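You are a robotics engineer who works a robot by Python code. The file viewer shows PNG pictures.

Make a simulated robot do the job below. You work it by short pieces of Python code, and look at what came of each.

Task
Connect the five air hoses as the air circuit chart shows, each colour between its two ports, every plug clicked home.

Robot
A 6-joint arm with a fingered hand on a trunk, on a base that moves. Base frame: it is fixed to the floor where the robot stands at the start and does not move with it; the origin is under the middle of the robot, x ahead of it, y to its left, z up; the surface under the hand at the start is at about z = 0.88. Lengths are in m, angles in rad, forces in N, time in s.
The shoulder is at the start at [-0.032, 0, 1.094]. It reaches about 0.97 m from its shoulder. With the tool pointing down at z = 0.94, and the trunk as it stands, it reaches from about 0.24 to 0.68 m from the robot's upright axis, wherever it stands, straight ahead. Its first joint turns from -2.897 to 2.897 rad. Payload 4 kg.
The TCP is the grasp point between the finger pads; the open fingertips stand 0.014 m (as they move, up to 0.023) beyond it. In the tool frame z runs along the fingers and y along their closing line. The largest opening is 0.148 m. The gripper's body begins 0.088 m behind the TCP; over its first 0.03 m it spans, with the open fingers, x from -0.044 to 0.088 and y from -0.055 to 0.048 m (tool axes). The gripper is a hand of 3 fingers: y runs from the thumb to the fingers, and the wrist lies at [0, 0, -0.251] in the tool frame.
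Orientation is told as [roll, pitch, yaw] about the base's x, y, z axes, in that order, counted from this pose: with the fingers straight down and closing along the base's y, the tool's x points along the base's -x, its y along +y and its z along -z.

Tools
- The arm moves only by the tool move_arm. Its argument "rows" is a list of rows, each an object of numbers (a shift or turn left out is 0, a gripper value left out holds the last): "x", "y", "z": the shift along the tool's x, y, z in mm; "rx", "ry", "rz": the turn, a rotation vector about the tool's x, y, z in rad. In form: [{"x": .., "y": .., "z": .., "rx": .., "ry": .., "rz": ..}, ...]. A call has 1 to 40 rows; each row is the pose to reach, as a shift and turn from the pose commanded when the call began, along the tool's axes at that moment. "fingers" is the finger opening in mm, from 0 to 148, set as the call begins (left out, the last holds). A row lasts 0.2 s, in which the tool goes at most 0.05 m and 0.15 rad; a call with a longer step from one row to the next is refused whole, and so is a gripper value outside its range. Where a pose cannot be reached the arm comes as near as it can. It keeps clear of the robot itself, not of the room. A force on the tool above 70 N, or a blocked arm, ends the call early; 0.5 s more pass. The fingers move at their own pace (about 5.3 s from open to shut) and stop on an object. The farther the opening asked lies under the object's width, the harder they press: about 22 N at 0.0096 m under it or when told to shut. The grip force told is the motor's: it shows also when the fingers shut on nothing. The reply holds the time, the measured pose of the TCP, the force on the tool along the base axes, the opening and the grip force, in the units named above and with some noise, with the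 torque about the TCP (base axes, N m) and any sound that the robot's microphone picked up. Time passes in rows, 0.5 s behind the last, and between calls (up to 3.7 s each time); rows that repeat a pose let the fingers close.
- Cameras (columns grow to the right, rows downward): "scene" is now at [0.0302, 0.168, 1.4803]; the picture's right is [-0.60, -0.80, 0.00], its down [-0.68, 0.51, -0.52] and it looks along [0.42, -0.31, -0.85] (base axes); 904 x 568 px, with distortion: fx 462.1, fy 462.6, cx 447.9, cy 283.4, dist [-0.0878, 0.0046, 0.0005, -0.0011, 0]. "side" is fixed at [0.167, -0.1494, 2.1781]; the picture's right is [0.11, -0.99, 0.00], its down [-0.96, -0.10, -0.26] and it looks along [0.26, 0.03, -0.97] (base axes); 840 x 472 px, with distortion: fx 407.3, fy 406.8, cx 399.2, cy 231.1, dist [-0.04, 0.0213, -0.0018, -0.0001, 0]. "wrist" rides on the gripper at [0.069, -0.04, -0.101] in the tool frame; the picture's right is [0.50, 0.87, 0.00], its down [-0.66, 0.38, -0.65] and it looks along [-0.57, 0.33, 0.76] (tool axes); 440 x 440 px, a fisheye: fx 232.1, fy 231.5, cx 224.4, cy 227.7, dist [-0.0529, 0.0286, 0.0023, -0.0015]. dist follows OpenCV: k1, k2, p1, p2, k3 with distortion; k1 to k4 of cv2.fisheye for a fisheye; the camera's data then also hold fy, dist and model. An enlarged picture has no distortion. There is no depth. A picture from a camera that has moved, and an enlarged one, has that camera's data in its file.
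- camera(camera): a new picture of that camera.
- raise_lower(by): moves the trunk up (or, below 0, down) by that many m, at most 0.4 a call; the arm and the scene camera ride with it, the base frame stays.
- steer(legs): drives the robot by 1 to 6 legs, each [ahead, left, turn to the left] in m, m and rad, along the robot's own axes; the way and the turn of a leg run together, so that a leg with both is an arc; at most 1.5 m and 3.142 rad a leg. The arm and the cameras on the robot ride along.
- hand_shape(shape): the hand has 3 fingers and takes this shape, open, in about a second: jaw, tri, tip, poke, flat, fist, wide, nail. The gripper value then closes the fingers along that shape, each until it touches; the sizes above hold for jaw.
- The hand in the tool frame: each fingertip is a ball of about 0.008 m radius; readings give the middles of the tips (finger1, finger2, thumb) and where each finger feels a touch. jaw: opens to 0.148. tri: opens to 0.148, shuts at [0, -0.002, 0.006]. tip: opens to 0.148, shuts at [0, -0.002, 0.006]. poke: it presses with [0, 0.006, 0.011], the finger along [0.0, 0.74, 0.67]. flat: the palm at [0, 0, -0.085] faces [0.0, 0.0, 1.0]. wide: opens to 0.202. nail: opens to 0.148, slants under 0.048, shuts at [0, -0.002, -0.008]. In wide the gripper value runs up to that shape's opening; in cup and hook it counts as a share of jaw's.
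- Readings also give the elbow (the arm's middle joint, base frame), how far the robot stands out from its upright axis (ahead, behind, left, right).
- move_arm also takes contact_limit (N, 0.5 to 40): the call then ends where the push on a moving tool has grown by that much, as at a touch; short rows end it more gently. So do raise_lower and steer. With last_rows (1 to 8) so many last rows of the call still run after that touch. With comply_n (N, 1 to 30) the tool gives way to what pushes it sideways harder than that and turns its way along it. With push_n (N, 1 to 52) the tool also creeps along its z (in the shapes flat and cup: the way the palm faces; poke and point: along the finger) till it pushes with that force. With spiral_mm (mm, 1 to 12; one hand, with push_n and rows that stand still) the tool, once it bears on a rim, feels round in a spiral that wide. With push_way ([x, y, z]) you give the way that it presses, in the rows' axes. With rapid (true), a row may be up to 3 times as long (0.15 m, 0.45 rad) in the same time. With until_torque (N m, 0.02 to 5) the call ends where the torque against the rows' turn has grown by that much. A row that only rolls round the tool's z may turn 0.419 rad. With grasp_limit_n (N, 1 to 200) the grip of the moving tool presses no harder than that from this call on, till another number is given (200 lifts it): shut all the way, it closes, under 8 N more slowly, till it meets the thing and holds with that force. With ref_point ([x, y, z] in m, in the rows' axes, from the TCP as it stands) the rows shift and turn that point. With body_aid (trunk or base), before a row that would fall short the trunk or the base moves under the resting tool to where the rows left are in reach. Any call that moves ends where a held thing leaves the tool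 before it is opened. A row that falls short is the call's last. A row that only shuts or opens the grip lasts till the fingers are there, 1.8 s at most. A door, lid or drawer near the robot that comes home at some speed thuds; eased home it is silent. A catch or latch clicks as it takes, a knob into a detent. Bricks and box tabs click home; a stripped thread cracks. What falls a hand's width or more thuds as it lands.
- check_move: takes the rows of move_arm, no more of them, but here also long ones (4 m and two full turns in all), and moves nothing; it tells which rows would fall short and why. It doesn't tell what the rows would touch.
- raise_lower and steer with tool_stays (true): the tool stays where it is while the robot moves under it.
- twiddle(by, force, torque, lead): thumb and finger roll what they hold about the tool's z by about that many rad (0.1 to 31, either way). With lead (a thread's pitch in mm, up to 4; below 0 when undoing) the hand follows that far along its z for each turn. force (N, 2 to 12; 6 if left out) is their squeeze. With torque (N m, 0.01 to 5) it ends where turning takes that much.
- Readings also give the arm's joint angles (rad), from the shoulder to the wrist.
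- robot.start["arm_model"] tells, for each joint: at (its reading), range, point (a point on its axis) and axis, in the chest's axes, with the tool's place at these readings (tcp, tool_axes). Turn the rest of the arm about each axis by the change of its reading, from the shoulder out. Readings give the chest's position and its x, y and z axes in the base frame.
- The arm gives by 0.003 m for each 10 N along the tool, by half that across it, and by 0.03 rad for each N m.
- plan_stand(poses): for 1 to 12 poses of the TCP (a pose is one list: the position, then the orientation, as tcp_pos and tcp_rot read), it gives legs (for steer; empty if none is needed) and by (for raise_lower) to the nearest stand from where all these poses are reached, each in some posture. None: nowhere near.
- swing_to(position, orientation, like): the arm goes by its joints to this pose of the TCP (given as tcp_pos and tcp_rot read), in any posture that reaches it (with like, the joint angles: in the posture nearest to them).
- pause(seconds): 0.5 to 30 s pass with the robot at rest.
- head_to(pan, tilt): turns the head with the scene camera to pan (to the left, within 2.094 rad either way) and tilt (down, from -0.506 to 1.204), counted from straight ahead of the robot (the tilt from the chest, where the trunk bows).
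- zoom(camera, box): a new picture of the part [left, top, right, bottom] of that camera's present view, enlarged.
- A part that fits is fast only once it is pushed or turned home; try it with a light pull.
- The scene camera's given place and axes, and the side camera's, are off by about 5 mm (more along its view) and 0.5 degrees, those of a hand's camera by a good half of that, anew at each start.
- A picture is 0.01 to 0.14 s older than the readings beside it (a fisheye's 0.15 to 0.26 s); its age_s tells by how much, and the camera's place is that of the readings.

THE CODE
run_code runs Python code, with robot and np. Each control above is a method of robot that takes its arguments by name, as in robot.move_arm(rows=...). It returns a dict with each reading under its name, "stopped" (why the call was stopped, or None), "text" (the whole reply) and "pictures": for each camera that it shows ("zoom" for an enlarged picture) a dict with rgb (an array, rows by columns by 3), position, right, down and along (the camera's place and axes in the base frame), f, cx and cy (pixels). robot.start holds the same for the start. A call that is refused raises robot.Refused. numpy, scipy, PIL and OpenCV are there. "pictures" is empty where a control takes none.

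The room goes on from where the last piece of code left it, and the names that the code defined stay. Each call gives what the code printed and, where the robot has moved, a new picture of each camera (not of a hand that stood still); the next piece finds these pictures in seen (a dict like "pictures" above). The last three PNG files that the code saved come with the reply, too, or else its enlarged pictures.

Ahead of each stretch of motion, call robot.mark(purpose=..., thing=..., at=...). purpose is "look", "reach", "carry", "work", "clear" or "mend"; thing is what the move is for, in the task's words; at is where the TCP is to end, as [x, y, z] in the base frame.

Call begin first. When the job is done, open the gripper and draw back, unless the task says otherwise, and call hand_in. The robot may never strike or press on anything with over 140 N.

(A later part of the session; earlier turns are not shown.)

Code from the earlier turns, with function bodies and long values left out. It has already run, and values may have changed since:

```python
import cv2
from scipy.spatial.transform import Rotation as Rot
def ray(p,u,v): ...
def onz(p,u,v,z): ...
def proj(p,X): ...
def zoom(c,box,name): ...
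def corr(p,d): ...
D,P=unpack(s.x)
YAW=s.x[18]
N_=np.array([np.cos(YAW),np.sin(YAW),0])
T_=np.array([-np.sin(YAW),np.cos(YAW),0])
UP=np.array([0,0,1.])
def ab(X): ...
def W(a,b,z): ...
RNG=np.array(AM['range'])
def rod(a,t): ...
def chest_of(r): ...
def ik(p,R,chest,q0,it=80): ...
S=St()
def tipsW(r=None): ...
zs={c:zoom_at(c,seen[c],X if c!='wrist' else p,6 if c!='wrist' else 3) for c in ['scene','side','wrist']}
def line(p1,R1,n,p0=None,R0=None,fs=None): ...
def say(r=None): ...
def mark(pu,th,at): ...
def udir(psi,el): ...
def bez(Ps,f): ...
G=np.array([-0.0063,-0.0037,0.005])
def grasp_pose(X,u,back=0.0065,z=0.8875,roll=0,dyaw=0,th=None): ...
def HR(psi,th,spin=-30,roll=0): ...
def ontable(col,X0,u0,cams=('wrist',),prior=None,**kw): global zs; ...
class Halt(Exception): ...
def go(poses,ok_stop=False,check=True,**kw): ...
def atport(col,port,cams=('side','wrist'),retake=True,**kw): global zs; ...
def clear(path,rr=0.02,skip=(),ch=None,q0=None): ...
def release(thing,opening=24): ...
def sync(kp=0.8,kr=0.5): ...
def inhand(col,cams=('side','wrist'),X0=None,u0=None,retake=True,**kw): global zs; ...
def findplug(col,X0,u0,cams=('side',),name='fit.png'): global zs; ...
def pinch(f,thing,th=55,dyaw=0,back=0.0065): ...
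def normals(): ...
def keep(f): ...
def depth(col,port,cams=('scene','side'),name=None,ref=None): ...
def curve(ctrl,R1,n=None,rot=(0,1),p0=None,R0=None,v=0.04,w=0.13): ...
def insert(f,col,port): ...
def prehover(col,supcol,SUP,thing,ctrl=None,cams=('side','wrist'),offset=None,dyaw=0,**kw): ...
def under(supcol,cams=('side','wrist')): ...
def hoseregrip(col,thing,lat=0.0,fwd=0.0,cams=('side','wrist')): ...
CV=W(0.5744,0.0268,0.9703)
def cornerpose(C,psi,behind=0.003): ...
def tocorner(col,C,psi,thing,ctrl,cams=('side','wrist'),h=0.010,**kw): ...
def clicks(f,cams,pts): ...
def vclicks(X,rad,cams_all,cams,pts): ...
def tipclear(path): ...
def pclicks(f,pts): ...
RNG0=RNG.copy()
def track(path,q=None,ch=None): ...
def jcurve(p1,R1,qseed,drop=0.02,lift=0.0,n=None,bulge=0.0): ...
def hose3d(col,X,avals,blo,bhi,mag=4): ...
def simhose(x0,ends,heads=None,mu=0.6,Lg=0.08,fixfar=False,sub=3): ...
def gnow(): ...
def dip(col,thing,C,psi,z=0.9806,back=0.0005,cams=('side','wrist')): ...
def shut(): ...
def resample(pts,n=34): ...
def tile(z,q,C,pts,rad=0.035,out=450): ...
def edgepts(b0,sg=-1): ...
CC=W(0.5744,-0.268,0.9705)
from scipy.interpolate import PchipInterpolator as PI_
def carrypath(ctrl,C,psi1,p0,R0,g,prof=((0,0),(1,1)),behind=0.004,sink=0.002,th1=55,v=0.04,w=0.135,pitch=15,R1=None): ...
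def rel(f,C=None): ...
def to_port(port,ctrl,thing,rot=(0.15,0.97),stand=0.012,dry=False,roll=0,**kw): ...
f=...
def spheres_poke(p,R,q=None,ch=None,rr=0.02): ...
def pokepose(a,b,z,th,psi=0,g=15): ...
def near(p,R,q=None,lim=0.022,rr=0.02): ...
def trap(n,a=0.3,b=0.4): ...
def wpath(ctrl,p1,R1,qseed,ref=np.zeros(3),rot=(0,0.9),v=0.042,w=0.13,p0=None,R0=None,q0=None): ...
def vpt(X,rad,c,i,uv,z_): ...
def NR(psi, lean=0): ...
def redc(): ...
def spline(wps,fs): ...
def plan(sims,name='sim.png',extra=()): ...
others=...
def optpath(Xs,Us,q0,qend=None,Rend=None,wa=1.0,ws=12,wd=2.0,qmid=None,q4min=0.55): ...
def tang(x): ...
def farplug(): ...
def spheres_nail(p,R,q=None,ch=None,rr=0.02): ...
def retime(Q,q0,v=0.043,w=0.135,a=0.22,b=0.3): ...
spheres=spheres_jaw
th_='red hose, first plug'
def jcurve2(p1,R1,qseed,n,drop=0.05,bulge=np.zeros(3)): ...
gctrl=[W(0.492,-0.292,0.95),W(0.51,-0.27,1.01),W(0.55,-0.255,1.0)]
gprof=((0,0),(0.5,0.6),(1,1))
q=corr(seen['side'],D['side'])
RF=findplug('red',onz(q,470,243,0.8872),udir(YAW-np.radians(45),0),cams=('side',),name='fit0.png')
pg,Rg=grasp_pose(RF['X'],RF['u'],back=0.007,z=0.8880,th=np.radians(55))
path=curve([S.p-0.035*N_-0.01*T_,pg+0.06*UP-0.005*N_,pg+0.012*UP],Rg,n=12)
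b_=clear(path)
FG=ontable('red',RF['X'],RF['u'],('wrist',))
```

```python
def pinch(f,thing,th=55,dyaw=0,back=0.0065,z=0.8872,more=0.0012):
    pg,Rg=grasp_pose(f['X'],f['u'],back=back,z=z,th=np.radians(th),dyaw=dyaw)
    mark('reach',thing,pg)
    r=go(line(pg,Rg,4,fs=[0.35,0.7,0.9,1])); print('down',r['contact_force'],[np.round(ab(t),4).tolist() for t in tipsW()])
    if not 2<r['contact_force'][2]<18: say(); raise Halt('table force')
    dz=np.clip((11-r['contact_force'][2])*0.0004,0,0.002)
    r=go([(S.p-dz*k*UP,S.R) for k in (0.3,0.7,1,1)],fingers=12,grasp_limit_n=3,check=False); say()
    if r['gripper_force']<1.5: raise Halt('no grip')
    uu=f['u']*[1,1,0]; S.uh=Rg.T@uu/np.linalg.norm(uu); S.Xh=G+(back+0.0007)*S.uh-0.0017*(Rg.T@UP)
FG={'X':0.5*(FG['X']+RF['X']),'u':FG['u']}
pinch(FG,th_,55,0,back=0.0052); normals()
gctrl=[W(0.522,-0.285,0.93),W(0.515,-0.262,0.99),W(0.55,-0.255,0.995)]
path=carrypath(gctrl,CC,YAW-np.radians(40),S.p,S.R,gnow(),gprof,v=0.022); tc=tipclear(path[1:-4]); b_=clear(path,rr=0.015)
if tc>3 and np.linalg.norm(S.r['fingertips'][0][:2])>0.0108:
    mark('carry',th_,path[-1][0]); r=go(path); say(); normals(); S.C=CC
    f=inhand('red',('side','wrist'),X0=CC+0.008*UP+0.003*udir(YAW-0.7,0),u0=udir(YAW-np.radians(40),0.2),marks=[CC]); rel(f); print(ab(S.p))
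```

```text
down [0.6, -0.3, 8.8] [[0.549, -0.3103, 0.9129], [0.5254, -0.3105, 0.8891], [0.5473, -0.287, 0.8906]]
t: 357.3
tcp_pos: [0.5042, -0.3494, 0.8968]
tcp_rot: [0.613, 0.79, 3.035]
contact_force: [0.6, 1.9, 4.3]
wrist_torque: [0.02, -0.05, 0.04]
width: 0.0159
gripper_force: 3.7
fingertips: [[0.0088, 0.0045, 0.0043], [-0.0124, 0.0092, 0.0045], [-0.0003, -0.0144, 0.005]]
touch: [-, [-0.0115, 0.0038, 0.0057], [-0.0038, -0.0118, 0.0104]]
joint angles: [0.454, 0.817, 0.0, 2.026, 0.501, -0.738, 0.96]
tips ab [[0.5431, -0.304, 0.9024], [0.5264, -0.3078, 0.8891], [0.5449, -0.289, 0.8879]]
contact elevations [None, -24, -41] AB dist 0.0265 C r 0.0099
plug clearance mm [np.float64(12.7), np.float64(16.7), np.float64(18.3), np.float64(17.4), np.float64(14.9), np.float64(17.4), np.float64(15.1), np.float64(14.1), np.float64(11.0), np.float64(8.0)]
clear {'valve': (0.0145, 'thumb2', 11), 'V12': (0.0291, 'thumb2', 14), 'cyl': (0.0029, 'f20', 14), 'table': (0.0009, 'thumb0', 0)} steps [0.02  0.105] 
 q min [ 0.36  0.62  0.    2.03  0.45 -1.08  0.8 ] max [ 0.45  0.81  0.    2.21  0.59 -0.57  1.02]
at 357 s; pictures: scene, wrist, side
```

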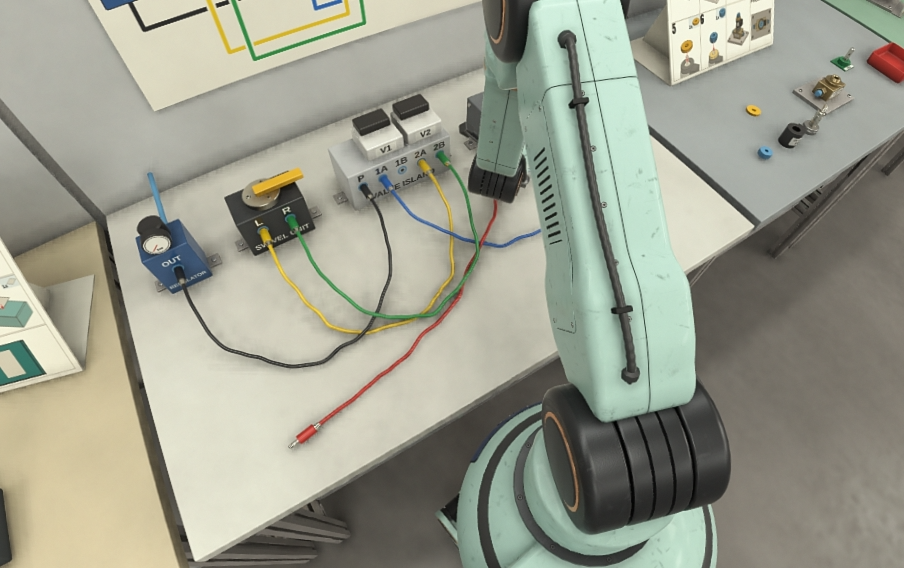

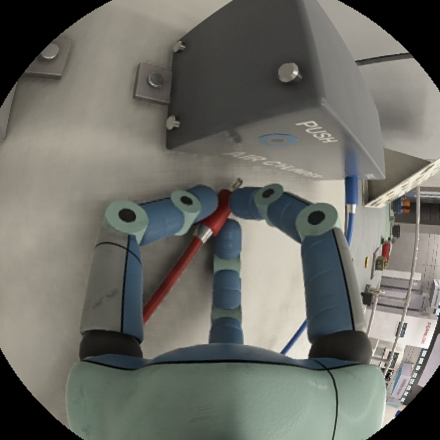

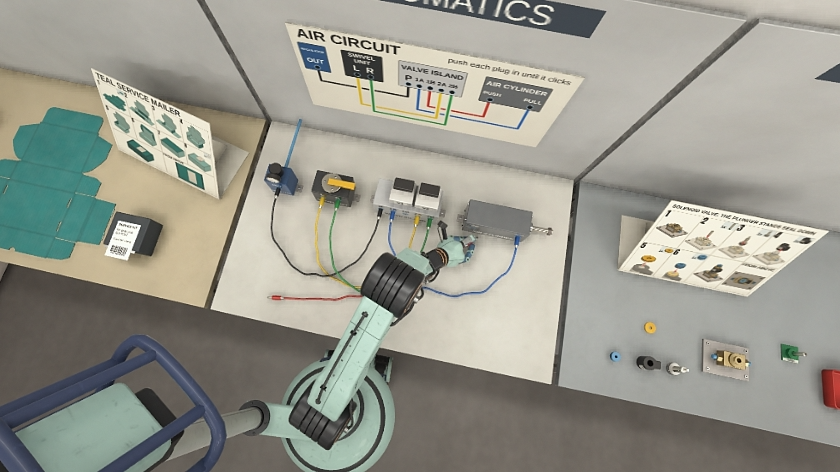

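```python
def carrypath(ctrl,C,psi1,p0,R0,g,prof=((0,0),(1,1)),behind=0.004,sink=0.002,th1=55,v=0.04,w=0.135,pitch=28):
    R1=HR(psi1,th1,0); m1=C-behind*udir(psi1,0)+(0.008-sink)*UP; m0=p0+R0@g
    cp=[m0]+list(ctrl)+[m1+0.010*UP]; fs=np.linspace(0,1,200); pts=np.array([bez(cp,f) for f in fs]); s_=np.r_[0,np.cumsum(np.linalg.norm(np.diff(pts,axis=0),axis=1))]
    wv=Rot.from_matrix(R0.T@R1).as_rotvec(); pr=np.array(prof,float); pf=PI_(pr[:,0],pr[:,1])
    def up(R,k): ax=np.cross(R[:,2],UP); return rod(ax/np.linalg.norm(ax),np.radians(pitch)*k)@R
    for n in range(6,34):
        out=[]
        for t in np.arange(1,n+1)/n:
            f=t*t*(3-2*t); m=bez(cp,np.interp(f*s_[-1],s_,fs)); k=np.clip((m[2]-0.890)/0.08,0,1)
            R=up(R0@Rot.from_rotvec(wv*float(pf(f))).as_matrix(),np.sin(k*np.pi/2)); out.append((m-R@g,R))
        out[-1]=(out[-1][0]-0.002*UP,out[-1][1])
        for h,k in ((0.003,1),(0.0,0.92),(-0.0005,0.70),(-0.0005,0.44),(-0.0003,0.18),(0,0)): R=up(R1,k); out.append((m1+h*UP-R@g,R))
        ps=[(p0,R0)]+out; a=max(np.linalg.norm(x[0]-y[0]) for x,y in zip(ps[:-1],ps[1:])); b=max(Rot.from_matrix(x[1].T@y[1]).magnitude() for x,y in zip(ps[:-1],ps[1:]))
        if a<v and b<w: break
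    return out
path=carrypath(gctrl,CC,YAW-np.radians(38),S.p,S.R,gnow(),gprof,v=0.022); print(len(path)); tc=tipclear(path[2:-6]); b_=clear(path,rr=0.015)
if tc>1 and b_['valve'][0]>0.006:
    mark('carry',th_,path[-1][0]); r=go(path); say(); normals(); S.C=CC
    f=inhand('red',('side','wrist'),X0=CC+0.008*UP+0.003*udir(YAW-0.7,0),u0=udir(YAW-np.radians(38),0.12),marks=[CC]); rel(f); print(ab(S.p))
```

```text
17
plug clearance mm [np.float64(15.5), np.float64(18.1), np.float64(19.4), np.float64(18.4), np.float64(22.1), np.float64(20.4), np.float64(18.2), np.float64(10.4), np.float64(6.2)]
clear {'valve': (0.014, 'thumb2', 11), 'cyl': (0.0023, 'f20', 13), 'table': (-0.0004, 'f20', 0)} steps [0.019 0.127] 
 q min [ 0.36  0.61  0.    2.03  0.4  -1.44  0.84] max [ 0.46  0.9   0.    2.21  0.51 -0.57  1.08]
t: 361.2
tcp_pos: [0.5429, -0.3209, 0.9852]
tcp_rot: [0.618, 0.791, -3.121]
contact_force: [-0.5, -1.0, 3.8]
wrist_torque: [-0.02, 0.01, -0.03]
width: 0.015
gripper_force: 3.0
fingertips: [[0.0086, 0.0064, 0.0036], [-0.0128, 0.0087, 0.006], [-0.0003, -0.0144, 0.005]]
touch: [[0.0068, 0.0048, 0.0118], [-0.0094, 0.0026, 0.0058], [-0.0026, -0.0086, 0.0058]]
joint angles: [0.415, 0.611, 0.0, 2.039, 0.515, -0.564, 0.838]
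tips ab [[0.5783, -0.2722, 0.9919], [0.5642, -0.2772, 0.9762], [0.5795, -0.2558, 0.9763]]
contact elevations [-51, 0, 2] AB dist 0.0263 C r 0.0107
plug [ 0.575  -0.2695  0.9774] u [ 0.7263 -0.6855 -0.0514] tip [ 0.5969 -0.2902  0.9759] ahead of pinch 4.3 above 1.4 off [ 0.0018 -0.0011  0.      0.    ] [9, 21] | hand [-0.0038 -0.0007  0.0084] [0.4129 0.3411 0.8445]
  C along/left/up mm [ 3.5  0.3 14.6]
  A along/left/up mm [ -2.5 -13.   -1.3]
  B along/left/up mm [-6.1 13.1 -1.5]
  apex along/left/up mm [-1.1  0.7 -7. ]
[ 0.5718 -0.2648  0.9848]
at 361 s; pictures: scene, wrist, side, fit.png
```

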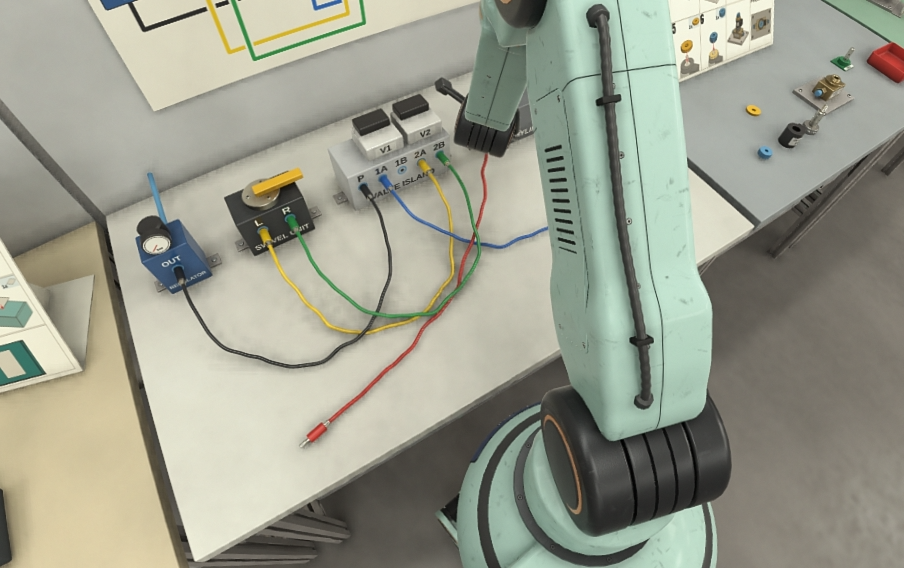

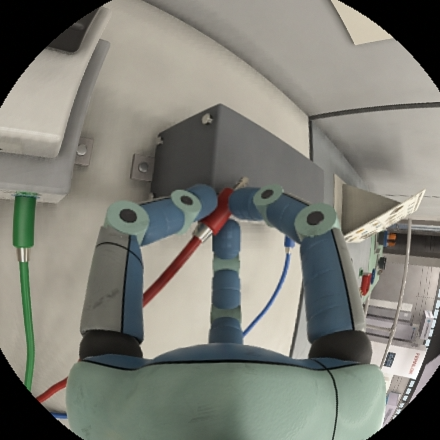

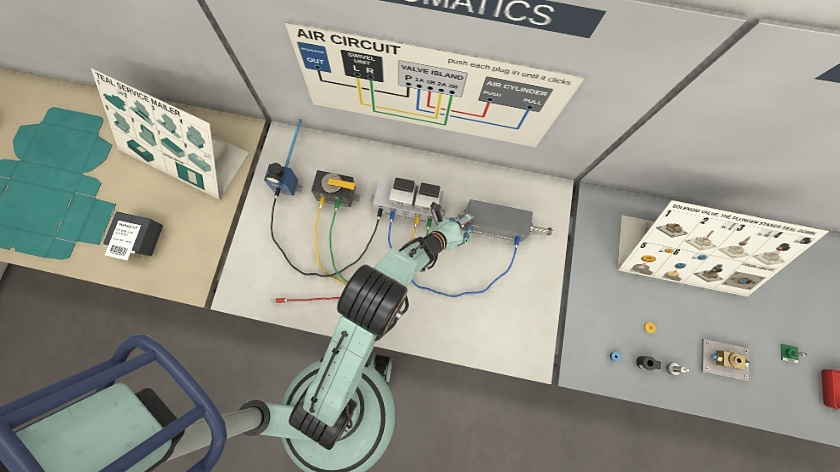

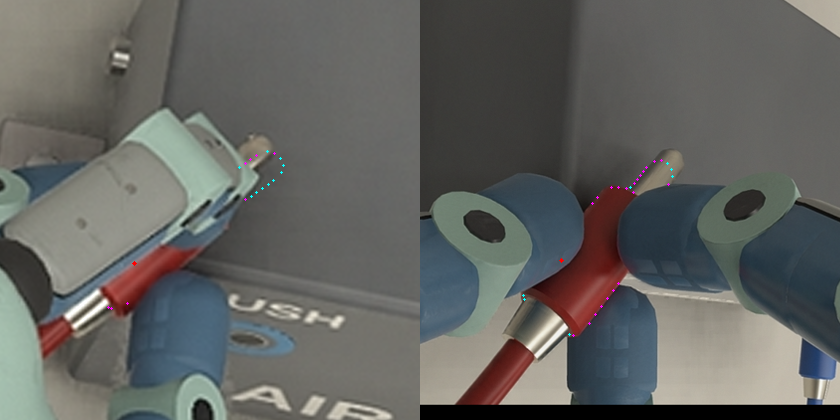

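```python
f=dip('red',th_,CC,YAW-np.radians(42),z=0.9800,back=-0.0003)
```

```text
t: 362.1
tcp_pos: [0.5414, -0.3203, 0.9809]
tcp_rot: [0.618, 0.791, -3.121]
contact_force: [0.1, 0.5, 3.3]
wrist_torque: [-0.06, -0.04, 0.0]
width: 0.0183
gripper_force: 0.0
fingertips: [[0.0118, 0.0082, 0.0048], [-0.0139, 0.0099, 0.0062], [-0.0002, -0.0163, 0.0044]]
touch: [[0.0085, 0.0058, 0.0112], -, -]
joint angles: [0.414, 0.621, 0.0, 2.037, 0.51, -0.572, 0.846]
tips ab [[0.5792, -0.2736, 0.9899], [0.5616, -0.278, 0.9715], [0.5782, -0.2534, 0.9716]]
contact elevations [-67, None, None] AB dist 0.0296 C r 0.0144
plug [ 0.5759 -0.2712  0.9773] u [ 0.7883 -0.6149 -0.0225] tip [ 0.5996 -0.2897  0.9767] ahead of pinch 8.0 above 6.0 off [ 0.0005 -0.0014  0.0001  0.    ] [19, 25] | hand [0.0008 0.002  0.0086] [0.4827 0.2729 0.8322]
  C along/left/up mm [ 3.8  0.1 12.6]
  A along/left/up mm [ -6.9 -14.1  -6. ]
  B along/left/up mm [-9.  15.4 -5.9]
  apex along/left/up mm [-3.   1.6 -6.9]
at 362 s; pictures: scene, wrist, side, fit.png
```

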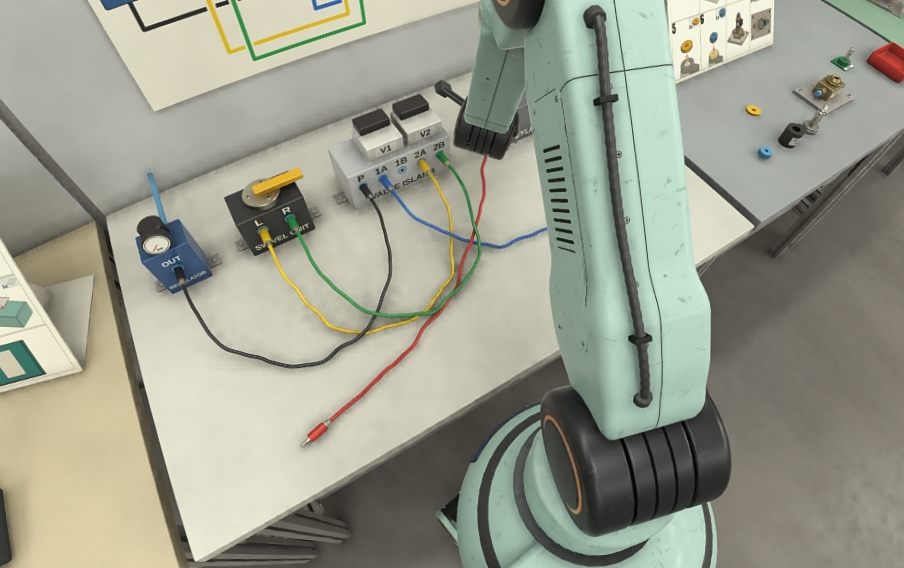

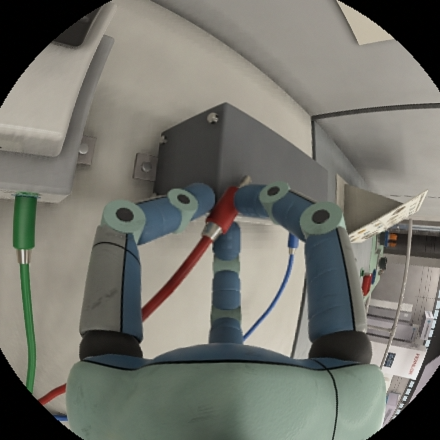

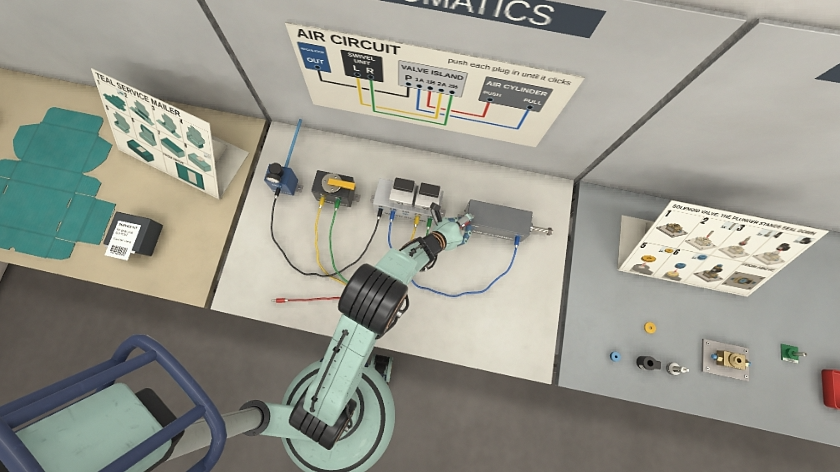

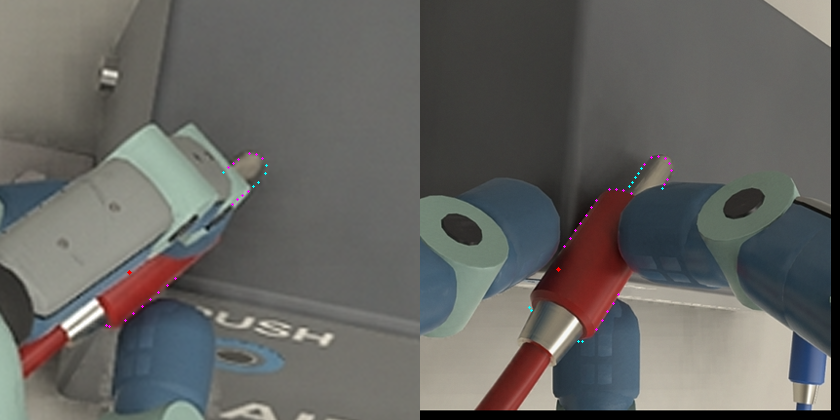

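```python
shut()
ctrl=[S.p+0.025*UP-0.025*N_,W(0.49,-0.29,0.975)]
path=to_port('PUSH',ctrl,th_,rot=(0.1,0.95),stand=0.014,dry=True)
if tipclear(path[1:])>3:
    to_port('PUSH',ctrl,th_,rot=(0.1,0.95),stand=0.014); normals()
    inhand('red',name=None); f=atport('red','PUSH',cams=('side','wrist'))
```

```text
t: 364.5
tcp_pos: [0.5435, -0.3199, 0.9812]
tcp_rot: [0.62, 0.794, -3.119]
contact_force: [0.0, -0.8, 5.0]
mean force: [0.48, -0.44, 3.83]
wrist_torque: [-0.08, -0.1, -0.01]
width: 0.0124
gripper_force: 11.5
fingertips: [[0.014, 0.0065, 0.0054], [-0.0098, 0.0079, 0.0048], [-0.0002, -0.0108, 0.0047]]
touch: [[0.0102, 0.0061, 0.0115], [-0.0062, 0.0032, 0.0042], [-0.0011, -0.0056, 0.0039]]
joint angles: [0.414, 0.625, 0.0, 2.035, 0.506, -0.578, 0.85]
tips ab [[0.5837, -0.2717, 0.9908], [0.5663, -0.2746, 0.9747], [0.5788, -0.2577, 0.974]]
contact elevations [-62, 10, 21] AB dist 0.021 C r 0.0154
clear {'valve': (0.0232, 'thumb2', 0), 'cyl': (0.0029, 'thumb0', 0)} steps [0.022 0.113] 
 q min [ 0.42  0.58  0.    2.05 -0.74 -0.98  0.85] max [ 0.82  0.79  0.    2.24  0.49 -0.58  1.26]
plug clearance mm [np.float64(3.6), np.float64(6.8), np.float64(21.9), np.float64(32.9), np.float64(32.0), np.float64(21.4), np.float64(14.1), np.float64(11.1), np.float64(10.7)]
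t: 366.7
tcp_pos: [0.4892, -0.3446, 0.9399]
tcp_rot: [0.769, 0.881, -2.423]
contact_force: [-0.2, 0.1, -0.2]
wrist_torque: [-0.03, 0.01, -0.03]
width: 0.0131
gripper_force: 8.9
fingertips: [[0.0119, 0.0062, 0.0045], [-0.0111, 0.0072, 0.0046], [0.0001, -0.0132, 0.0055]]
touch: [[0.0074, 0.0038, 0.0083], [-0.0074, 0.0038, 0.006], [-0.0006, -0.0075, 0.0043]]
joint angles: [0.817, 0.789, 0.0, 2.089, -0.735, -0.97, 1.257]
tips ab [[0.531, -0.2948, 0.9498], [0.5213, -0.3063, 0.9324], [0.5237, -0.2832, 0.9316]]
sync mm [-0.1  0.4  0.5] [-0.002 -0.005  0.003]
contact elevations [-80, 8, 26] AB dist 0.0233 C r 0.0134
plug [ 0.5289 -0.2966  0.9374] u [ 0.9959 -0.087  -0.0251] tip [ 0.5589 -0.2992  0.9366] ahead of pinch 6.4 above 5.5 off [ 0.0011 -0.0008  0.0001  0.0001] [23, 23] | hand [0.0006 0.002  0.0084] [0.3736 0.2225 0.9005]
Traceback (most recent call last):
  File "code170", line 6, in <module>
    inhand('red',name=None); f=atport('red','PUSH',cams=('side','wrist'))
                               ~~~~~~^^^^^^^^^^^^^^^^^^^^^^^^^^^^^^^^^^^^
  File "code38", line 32, in atport
    q,o,n=portfit(corr(zs[c],D[c]),P[port],finger_segs()); print(c,'ring offset mm',np.round(o*1000,2),n); vw.append(q)
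          ~~~~~~~^^^^^^^^^^^^^^^^^^^^^^^^^^^^^^^^^^^^^^^^
  File "code38", line 8, in portfit
    dirs=np.outer(np.cos(an),T_)+np.outer(np.sin(an),UP); Q=Xp+RR*dirs
                                                               ~~^~~~~
TypeError: unsupported operand type(s) for *: 'dict' and 'float'
at 367 s; pictures: scene, wrist, side, 1198_zoom.png, 1200_zoom.png, 1202_zoom.png
```

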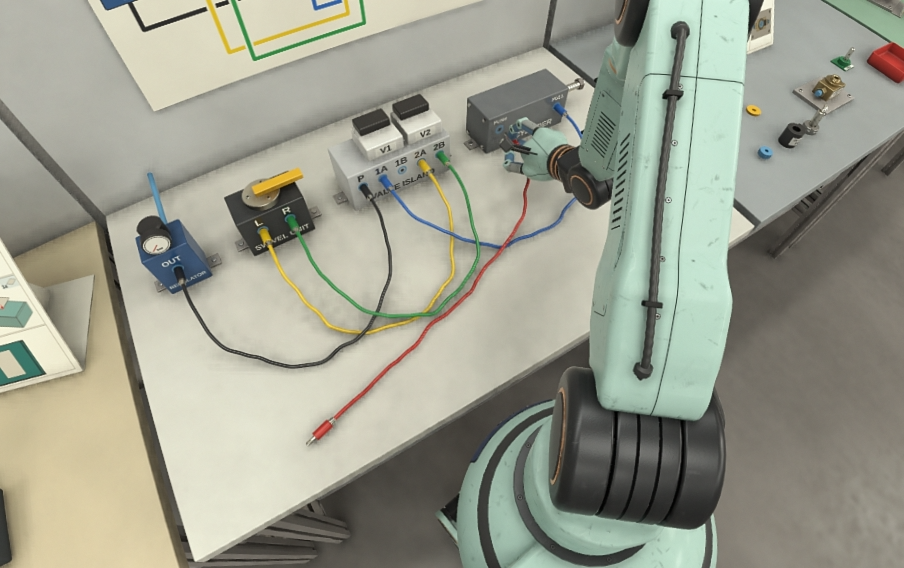

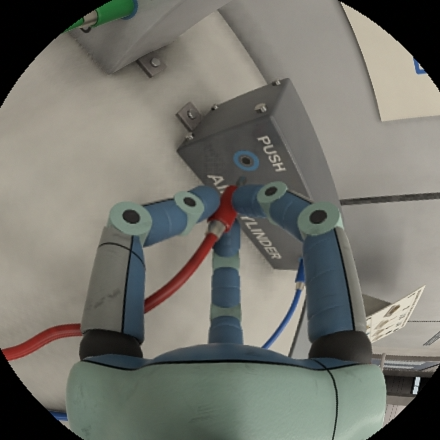

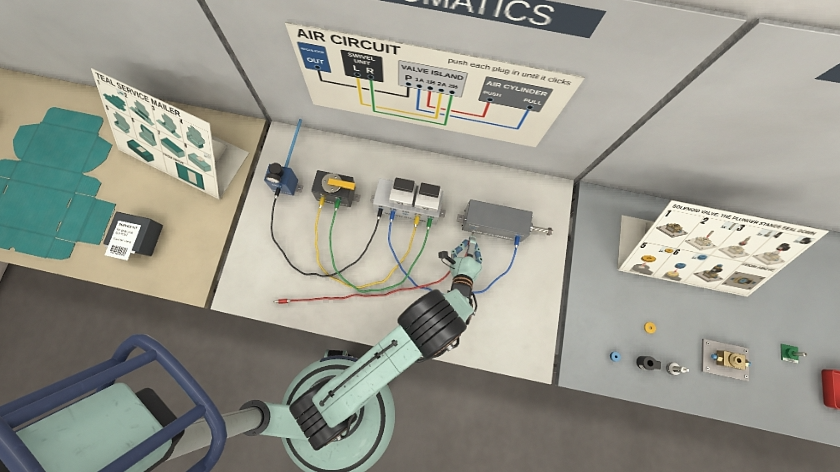

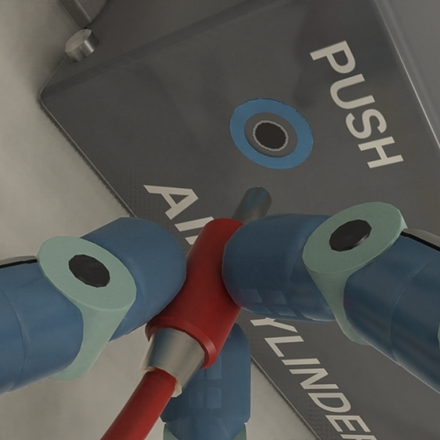

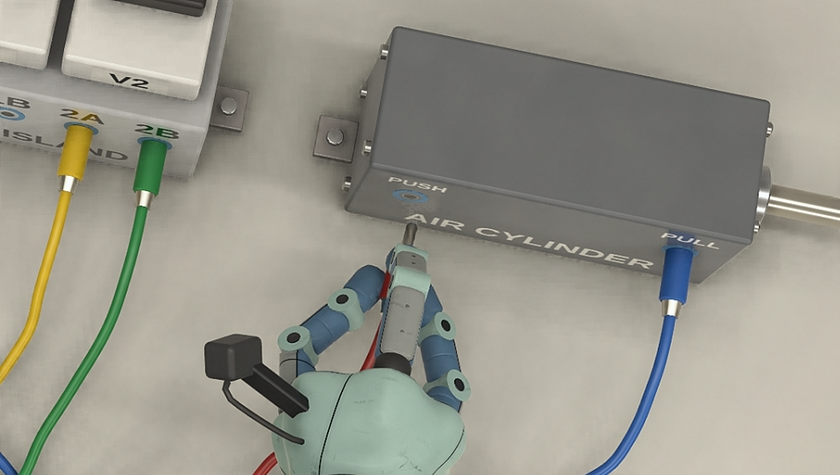

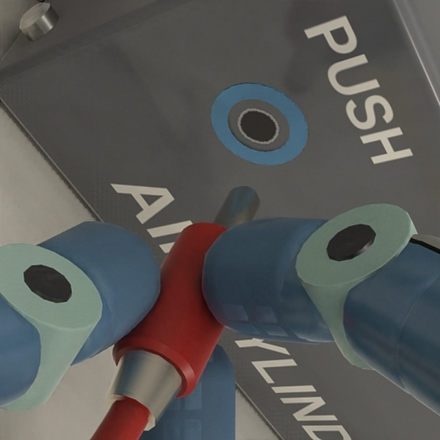

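```python
q=corr(zs['wrist'],D['wrist']); hsv=cv2.cvtColor(q['rgb'],cv2.COLOR_RGB2HSV); u0,v0=proj(q,P['PUSH']); vv,uu=np.mgrid[:440,:440]
m=((hsv[...,1]>70)&(np.hypot(uu-u0,vv-v0)<60)).astype(np.uint8); c=max(cv2.findContours(m,cv2.RETR_EXTERNAL,cv2.CHAIN_APPROX_NONE)[0],key=len)[:,0]
Y=np.array([(lambda o,d:ab(o+d*(0.5739-o@N_)/(d@N_))[1:])(*ray(q,*x)) for x in c]); rad_=np.linalg.norm(Y-Y.mean(0),axis=1); print(rad_.mean(),rad_.std())
RR=float(rad_.mean())+0.0001
f=atport('red','PUSH',cams=('side','wrist','scene'))
```

```text
0.009392015370402707 0.00019701431548555345
side ring offset mm [ 0.24 -0.18  0.19] 53
wrist ring offset mm [ 0.03 -0.26  0.09] 60
scene ring offset mm [-0.16 -0.04  0.05] 60
tip-port mm [-14.6  -3.6   1. ] u [ 0.9959 -0.0872 -0.0244] sd [0.0002 0.0002 0.0002 0.0043 0.007 ] [22, 24, 18] off [-0.     -0.0001 -0.      0.      0.      0.    ]
at 367 s; pictures: fit.png
```

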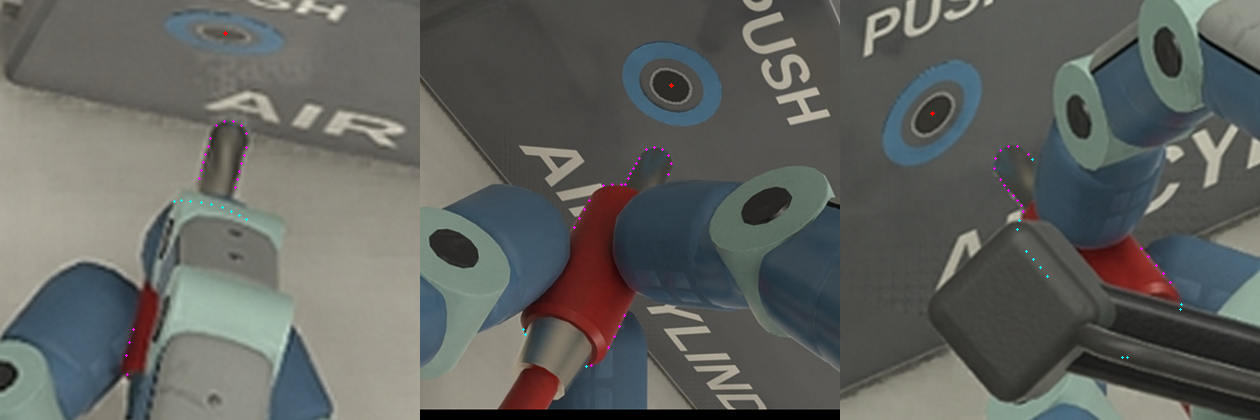

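```python
keep(f); insert(f,'red','PUSH')
q=corr(robot.camera(camera='side')['pictures']['side'],D['side'])
RH=findplug('red',onz(q,288,300,0.8872),udir(YAW+np.radians(110),0),cams=('side','scene'),name='fit0.png')
zoom('side',[250,190,550,359],'s2')
```

```text
hand [-0.0001  0.0026  0.0097] [0.3741 0.223  0.9002]
entered [-2.6, 0.6, -0.1] None depth 0.006780692484296075
t: 370.7
tcp_pos: [0.5228, -0.3484, 0.9393]
tcp_rot: [0.805, 0.904, -2.305]
contact_force: [-18.1, 2.5, 2.8]
wrist_torque: [0.01, -0.17, -0.02]
width: 0.0143
gripper_force: 21.4
fingertips: [[0.011, 0.0058, 0.0031], [-0.0102, 0.0063, 0.0053], [0.0006, -0.0122, 0.0057]]
touch: [[0.0081, 0.0052, 0.0099], [-0.0067, 0.0032, 0.0045], [-0.0009, -0.0068, 0.0038]]
joint angles: [0.805, 0.845, 0.0, 1.955, -0.85, -0.963, 1.335]
heard: snap
tips ab [[0.5628, -0.2945, 0.9492], [0.5572, -0.3054, 0.9318], [0.5574, -0.284, 0.9319]]
depth 0.01960692655482205
pull [ 5.2339 -0.0825  1.3   ] depth 0.01764643173617943 None
on table [0.2336 0.2173 0.8872] [-0.2745  0.9616  0.0074] [-0.0001  0.0002 -0.0001 -0.0003] [50, 49]
at 372 s; pictures: scene, wrist, side, fit0.png, s2.png
```

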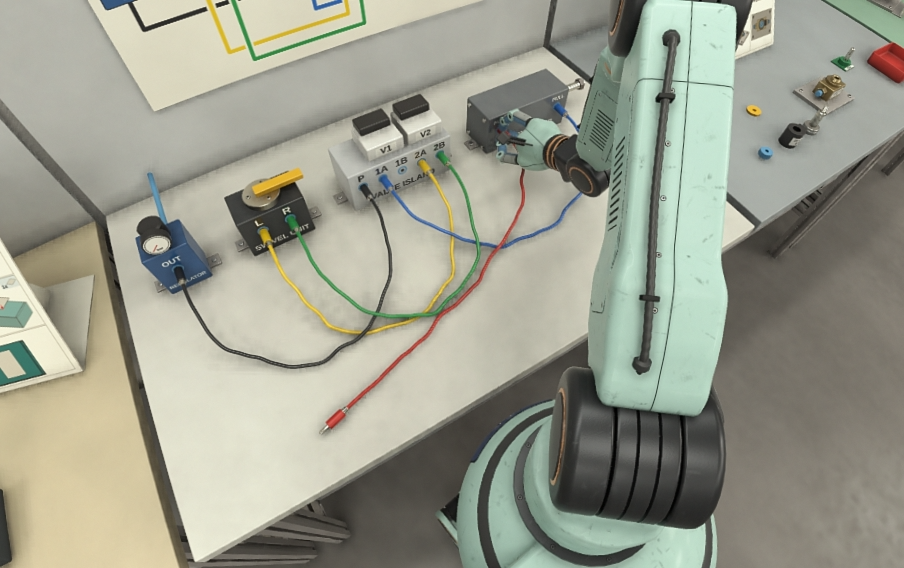

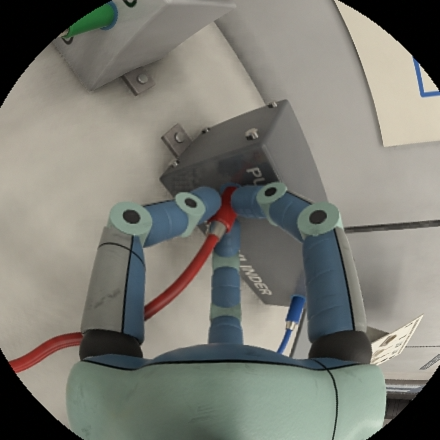

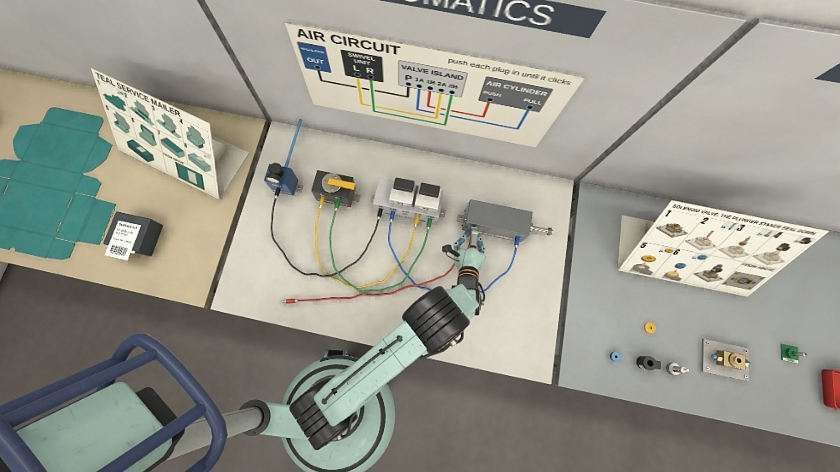

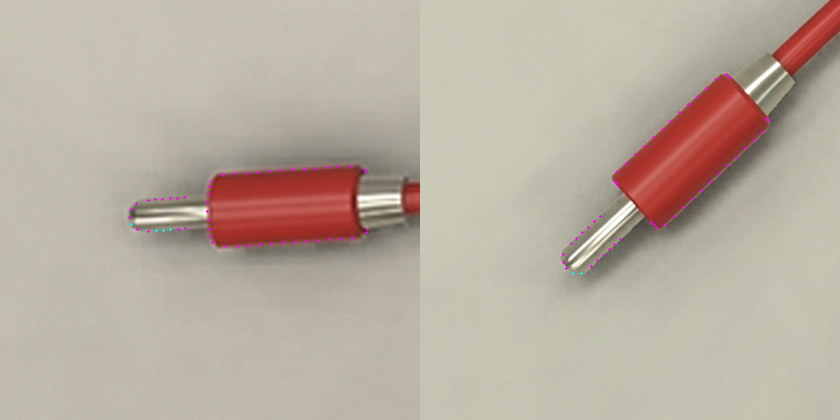

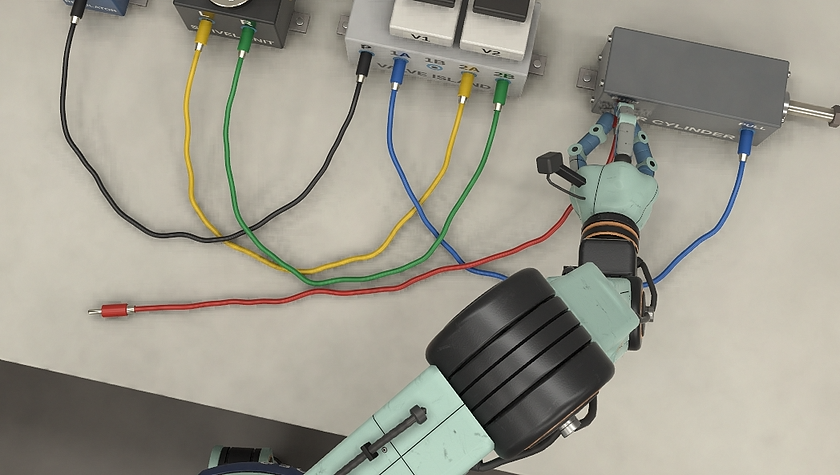

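```python
q=corr(robot.camera(camera='scene')['pictures']['scene'],D['scene'])
x0=resample([list(ab(RH['X'])[:2])+[0.8835]]+[ab(onz(q,u,v,z_)) for u,v,z_ in ((380,375,0.8835),(420,335,0.8835),(462,292,0.886),(498,248,0.895),(520,205,0.915))]+[[0.5407,-0.2966,0.9348],[0.5607,-0.2966,0.9348]])
pg,Rg=grasp_pose(RH['X'],RH['u'],back=0.0052,z=0.8872,th=np.radians(55))
gctrl=[W(0.27,0.215,0.94),W(0.43,0.20,1.0),W(0.55,0.02,1.02),W(0.50,-0.17,1.01),W(0.54,-0.245,1.0)]
gprof=((0,0),(0.2,0.16),(0.5,0.50),(0.8,0.84),(1,1))
path=carrypath(gctrl,CC,YAW-np.radians(38),pg,Rg,G,gprof); print(len(path))
q0_,e=ik(pg,Rg,chest_of(S.r),[-0.1,0.6,0,2.45,-1.6,-0.9,1.2]); print(np.round(q0_,2),e)
RNG[3,1]=3.0; clear(path,rr=0.015,q0=q0_); RNG[:]=RNG0
Xh1,uh1=S.Xh,S.uh; S.uh=Rg.T@(RH['u']*[1,1,0]); S.Xh=G+0.006*S.uh-0.0017*(Rg.T@UP); tipclear(path)
sims=simhose(x0,[ab(p+R@S.Xh) for p,R in path],fixfar=True,Lg=0.09,sub=5); plan(sims[1::2],extra=others)
for x,(p,R) in list(zip(sims,path))[1::2]: d=ab(tang(x)); u=ab(R@S.uh); print(np.round(x[0],3),'yaw',round(np.degrees(np.arctan2(d[1],d[0]))),round(np.degrees(np.arctan2(u[1],u[0]))),'pitch',round(np.degrees(np.arcsin(d[2]))),round(np.degrees(np.arcsin(u[2]))))
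ps=[(pg,Rg)]+path; print(max(Rot.from_matrix(x[1].T@y[1]).magnitude() for x,y in zip(ps[:-1],ps[1:])))
```

```text
length 0.6584116353718762
39
[ 0.04  0.75  0.    2.43 -1.71 -0.94  0.91] 4.583460467328156e-07
clear {'valve': (0.015, 'thumb2', 34), 'cyl': (0.0031, 'f20', 35), 'table': (-0.0011, 'thumb0', 0)} steps [0.597 1.841] 
 q min [ 0.04  0.61  0.    2.04 -1.74 -1.63  0.84] max [ 0.45  0.89  0.    2.51  0.51 -0.57  1.08]
plug clearance mm [np.float64(-0.3), np.float64(3.5), np.float64(9.1), np.float64(16.1), np.float64(23.8), np.float64(32.1), np.float64(40.7), np.float64(49.4), np.float64(58.0), np.float64(66.4), np.float64(74.3), np.float64(81.7), np.float64(88.3), np.float64(94.2), np.float64(99.3), np.float64(97.3), np.float64(85.1), np.float64(73.9), np.float64(62.4), np.float64(53.0), np.float64(45.5), np.float64(39.3), np.float64(34.1), np.float64(29.5), np.float64(30.4), np.float64(43.4), np.float64(47.8), np.float64(35.7), np.float64(26.3), np.float64(21.4), np.float64(14.3), np.float64(9.6), np.float64(6.6), np.float64(3.9), np.float64(3.5), np.float64(3.7), np.float64(1.2), np.float64(-1.1), np.float64(-2.5)]
[0.238 0.218 0.891] yaw 106 105 pitch 7 1
[0.252 0.218 0.905] yaw 98 102 pitch 18 9
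[0.278 0.213 0.923] yaw 84 97 pitch 29 17
[0.312 0.202 0.942] yaw 68 90 pitch 38 24
[0.351 0.18  0.96 ] yaw 49 80 pitch 45 27
[0.392 0.148 0.975] yaw 28 68 pitch 50 28
[0.43  0.106 0.988] yaw 7 53 pitch 53 28
[0.463 0.056 0.997] yaw -12 38 pitch 54 28
[0.489 0.001 1.003] yaw -29 23 pitch 54 28
[ 0.508 -0.056  1.006] yaw -43 7 pitch 54 28
[ 0.522 -0.11   1.007] yaw -54 -6 pitch 53 28
[ 0.532 -0.161  1.005] yaw -61 -17 pitch 52 28
[ 0.542 -0.204  1.002] yaw -65 -26 pitch 51 28
[ 0.553 -0.238  0.997] yaw -66 -32 pitch 49 28
[ 0.565 -0.259  0.992] yaw -65 -36 pitch 48 28
[ 0.575 -0.268  0.988] yaw -64 -38 pitch 47 28
[ 0.576 -0.269  0.981] yaw -67 -38 pitch 48 28
[ 0.576 -0.269  0.976] yaw -69 -38 pitch 48 20
[ 0.576 -0.269  0.975] yaw -70 -38 pitch 47 5
0.13499454712173764
at 372 s; pictures: sim.png
```

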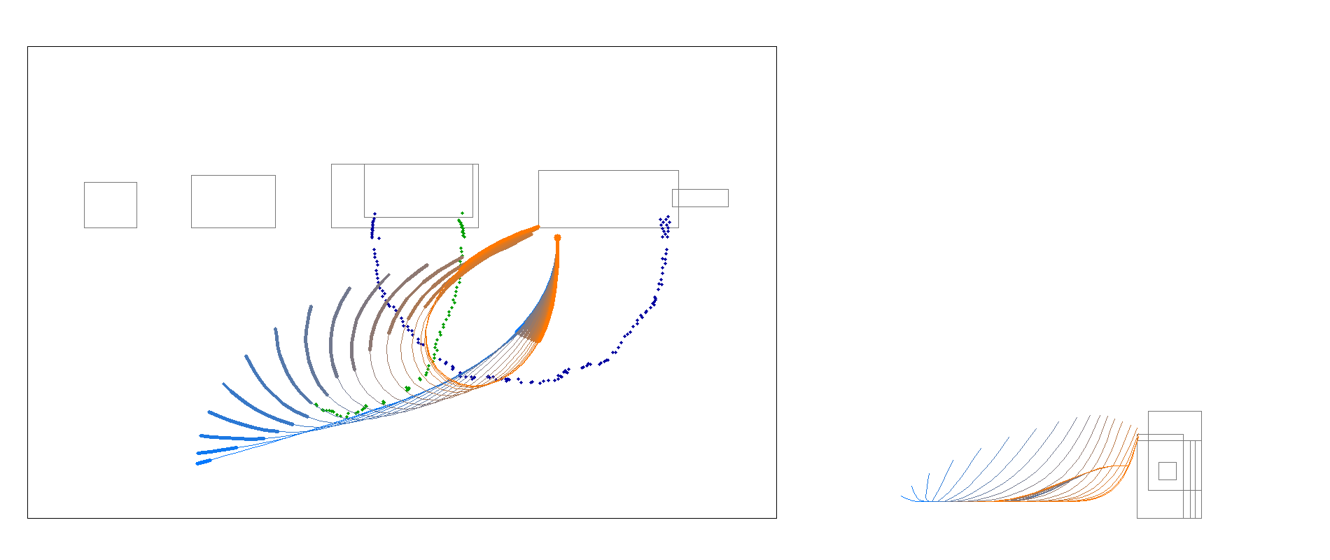

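```python
gctrl=[W(0.28,0.235,0.925),W(0.42,0.25,0.98),W(0.51,0.16,1.01),W(0.535,0.06,1.0)]
gprof=((0,0),(0.2,0.2),(0.5,0.53),(0.8,0.86),(1,1))
path=carrypath(gctrl,CV,YAW-np.radians(28),pg,Rg,G,gprof,behind=0.0048); print(len(path))
RNG[3,1]=3.0; clear(path,rr=0.015,q0=q0_); RNG[:]=RNG0
tipclear(path)
sims=simhose(x0,[ab(p+R@S.Xh) for p,R in path],fixfar=True,Lg=0.09,sub=5); plan(sims[1::2],extra=others)
for x,(p,R) in list(zip(sims,path))[1::2]: d=ab(tang(x)); u=ab(R@S.uh); print(np.round(x[0],3),'yaw',round(np.degrees(np.arctan2(d[1],d[0]))),round(np.degrees(np.arctan2(u[1],u[0]))),'pitch',round(np.degrees(np.arcsin(d[2]))),round(np.degrees(np.arcsin(u[2]))),'lowest',round(min(c[2]-r_ for n_,c,r_ in spheres(p,R,rr=0.015)),3))
S.Xh,S.uh=Xh1,uh1
```

```text
37
clear {'swivel': (0.0219, 'thumb2', 30), 'valve': (0.0022, 'f20', 33), 'table': (-0.0017, 'f20', 0)} steps [0.598 1.839] 
 q min [-0.36  0.57  0.    2.12 -1.71 -1.79  0.64] max [ 0.14  0.92  0.    2.57  1.06 -0.75  1.09]
plug clearance mm [np.float64(-1.0), np.float64(1.3), np.float64(4.6), np.float64(8.8), np.float64(13.8), np.float64(19.5), np.float64(25.7), np.float64(32.3), np.float64(39.2), np.float64(46.4), np.float64(53.7), np.float64(60.9), np.float64(68.0), np.float64(74.8), np.float64(81.1), np.float64(86.9), np.float64(88.9), np.float64(72.9), np.float64(59.2), np.float64(48.0), np.float64(39.1), np.float64(33.3), np.float64(33.5), np.float64(37.7), np.float64(38.4), np.float64(29.1), np.float64(23.0), np.float64(18.7), np.float64(13.0), np.float64(9.5), np.float64(7.0), np.float64(4.5), np.float64(4.1), np.float64(3.5), np.float64(1.0), np.float64(-1.3), np.float64(-2.7)]
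[0.237 0.22  0.889] yaw 106 104 pitch 5 0 lowest 0.881
[0.25  0.224 0.897] yaw 100 100 pitch 10 5 lowest 0.889
[0.27  0.229 0.909] yaw 95 93 pitch 16 11 lowest 0.9
[0.297 0.232 0.924] yaw 89 84 pitch 22 17 lowest 0.911
[0.33  0.23  0.939] yaw 83 73 pitch 28 23 lowest 0.921
[0.367 0.223 0.954] yaw 76 60 pitch 34 26 lowest 0.93
[0.405 0.21  0.969] yaw 66 46 pitch 40 28 lowest 0.941
[0.442 0.189 0.981] yaw 55 31 pitch 45 28 lowest 0.953
[0.475 0.163 0.99 ] yaw 41 16 pitch 50 28 lowest 0.962
[0.503 0.132 0.995] yaw 27 2 pitch 53 28 lowest 0.968
[0.526 0.102 0.998] yaw 13 -9 pitch 54 28 lowest 0.97
[0.543 0.073 0.997] yaw 2 -17 pitch 54 28 lowest 0.97
[0.557 0.05  0.994] yaw -5 -22 pitch 53 28 lowest 0.967
[0.568 0.035 0.991] yaw -9 -26 pitch 51 28 lowest 0.963
[0.575 0.027 0.988] yaw -11 -28 pitch 50 28 lowest 0.961
[0.576 0.026 0.981] yaw -15 -28 pitch 51 28 lowest 0.953
[0.576 0.026 0.976] yaw -18 -28 pitch 51 20 lowest 0.961
[0.576 0.026 0.975] yaw -19 -28 pitch 51 5 lowest 0.967
at 372 s; pictures: sim.png
```

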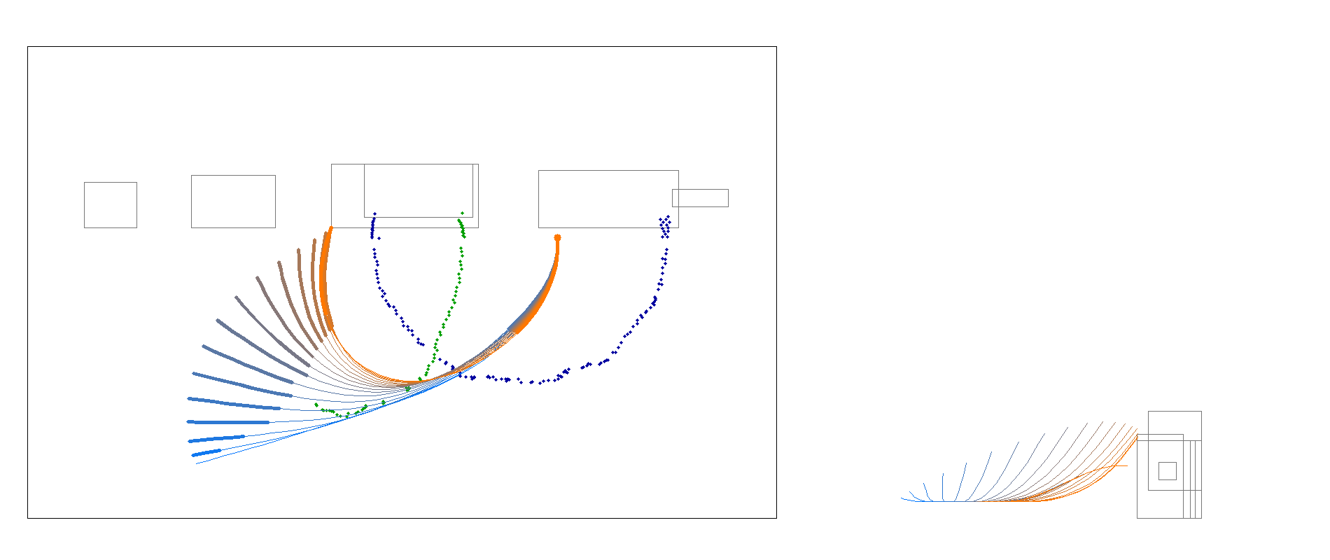

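```python
r=release(th_); sync()
th_='red hose, second plug'
pg,Rg=grasp_pose(RH['X'],RH['u'],back=0.007,z=0.8880,th=np.radians(55))
path=jcurve(pg+0.012*UP,Rg,q0_,drop=0.025,bulge=0.035); print(len(path)); b_=clear(path)
low=np.array([(lambda k:np.r_[ab(k[1])[:2],k[1][2]-k[2]])(min(spheres(p,R),key=lambda s:s[1][2]-s[2])) for p,R in path]); print(np.round(low[::2],3))
if min(v[0] for k,v in b_.items() if k!='table')>0.008:
    mark('reach',th_,pg); r=go(path); say(); sync()
    FG=ontable('red',RH['X'],RH['u'],('wrist',))
```

```text
sync mm [ 0.9 -0.1  1.8] [0.001 0.003 0.002]
26
clear {'valve': (0.0177, 'f10', 5), 'V12': (0.0281, 'f10', 5), 'cyl': (0.0186, 'f10', 2), 'table': (0.0082, 'thumb0', 25)} steps [0.042 0.119] 
 q min [ 0.05  0.57  0.    2.04 -1.76 -0.96  0.94] max [ 0.83  0.73  0.    2.45 -0.91 -0.93  1.37]
[[ 0.54  -0.308  0.954]
 [ 0.54  -0.245  0.953]
 [ 0.538 -0.194  0.952]
 [ 0.528 -0.128  0.951]
 [ 0.505 -0.054  0.949]
 [ 0.468  0.019  0.946]
 [ 0.42   0.083  0.94 ]
 [ 0.366  0.133  0.933]
 [ 0.313  0.169  0.926]
 [ 0.267  0.19   0.919]
 [ 0.234  0.201  0.91 ]
 [ 0.22   0.205  0.898]
 [ 0.219  0.205  0.89 ]]
t: 378.7
tcp_pos: [0.2526, 0.1885, 0.9081]
tcp_rot: [0.619, 0.787, -0.605]
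contact_force: [0.0, 0.0, 0.8]
wrist_torque: [0.02, -0.01, 0.01]
width: 0.0232
gripper_force: 0.0
fingertips: [[0.0172, 0.0098, 0.0054], [-0.0165, 0.0105, 0.0061], [0.0005, -0.02, 0.0062]]
joint angles: [0.049, 0.712, 0.0, 2.443, -1.728, -0.944, 0.932]
tips ab [[0.2283, 0.2277, 0.9212], [0.2495, 0.2171, 0.8972], [0.2159, 0.2074, 0.8967]]
sync mm [-2.8  1.9 -0.8] [-0.    -0.002  0.   ]
on table [0.2329 0.2152 0.8871] [-0.2721  0.9623  0.0054] [-0. -0.] [36]
at 379 s; pictures: scene, wrist, side, fit.png
```

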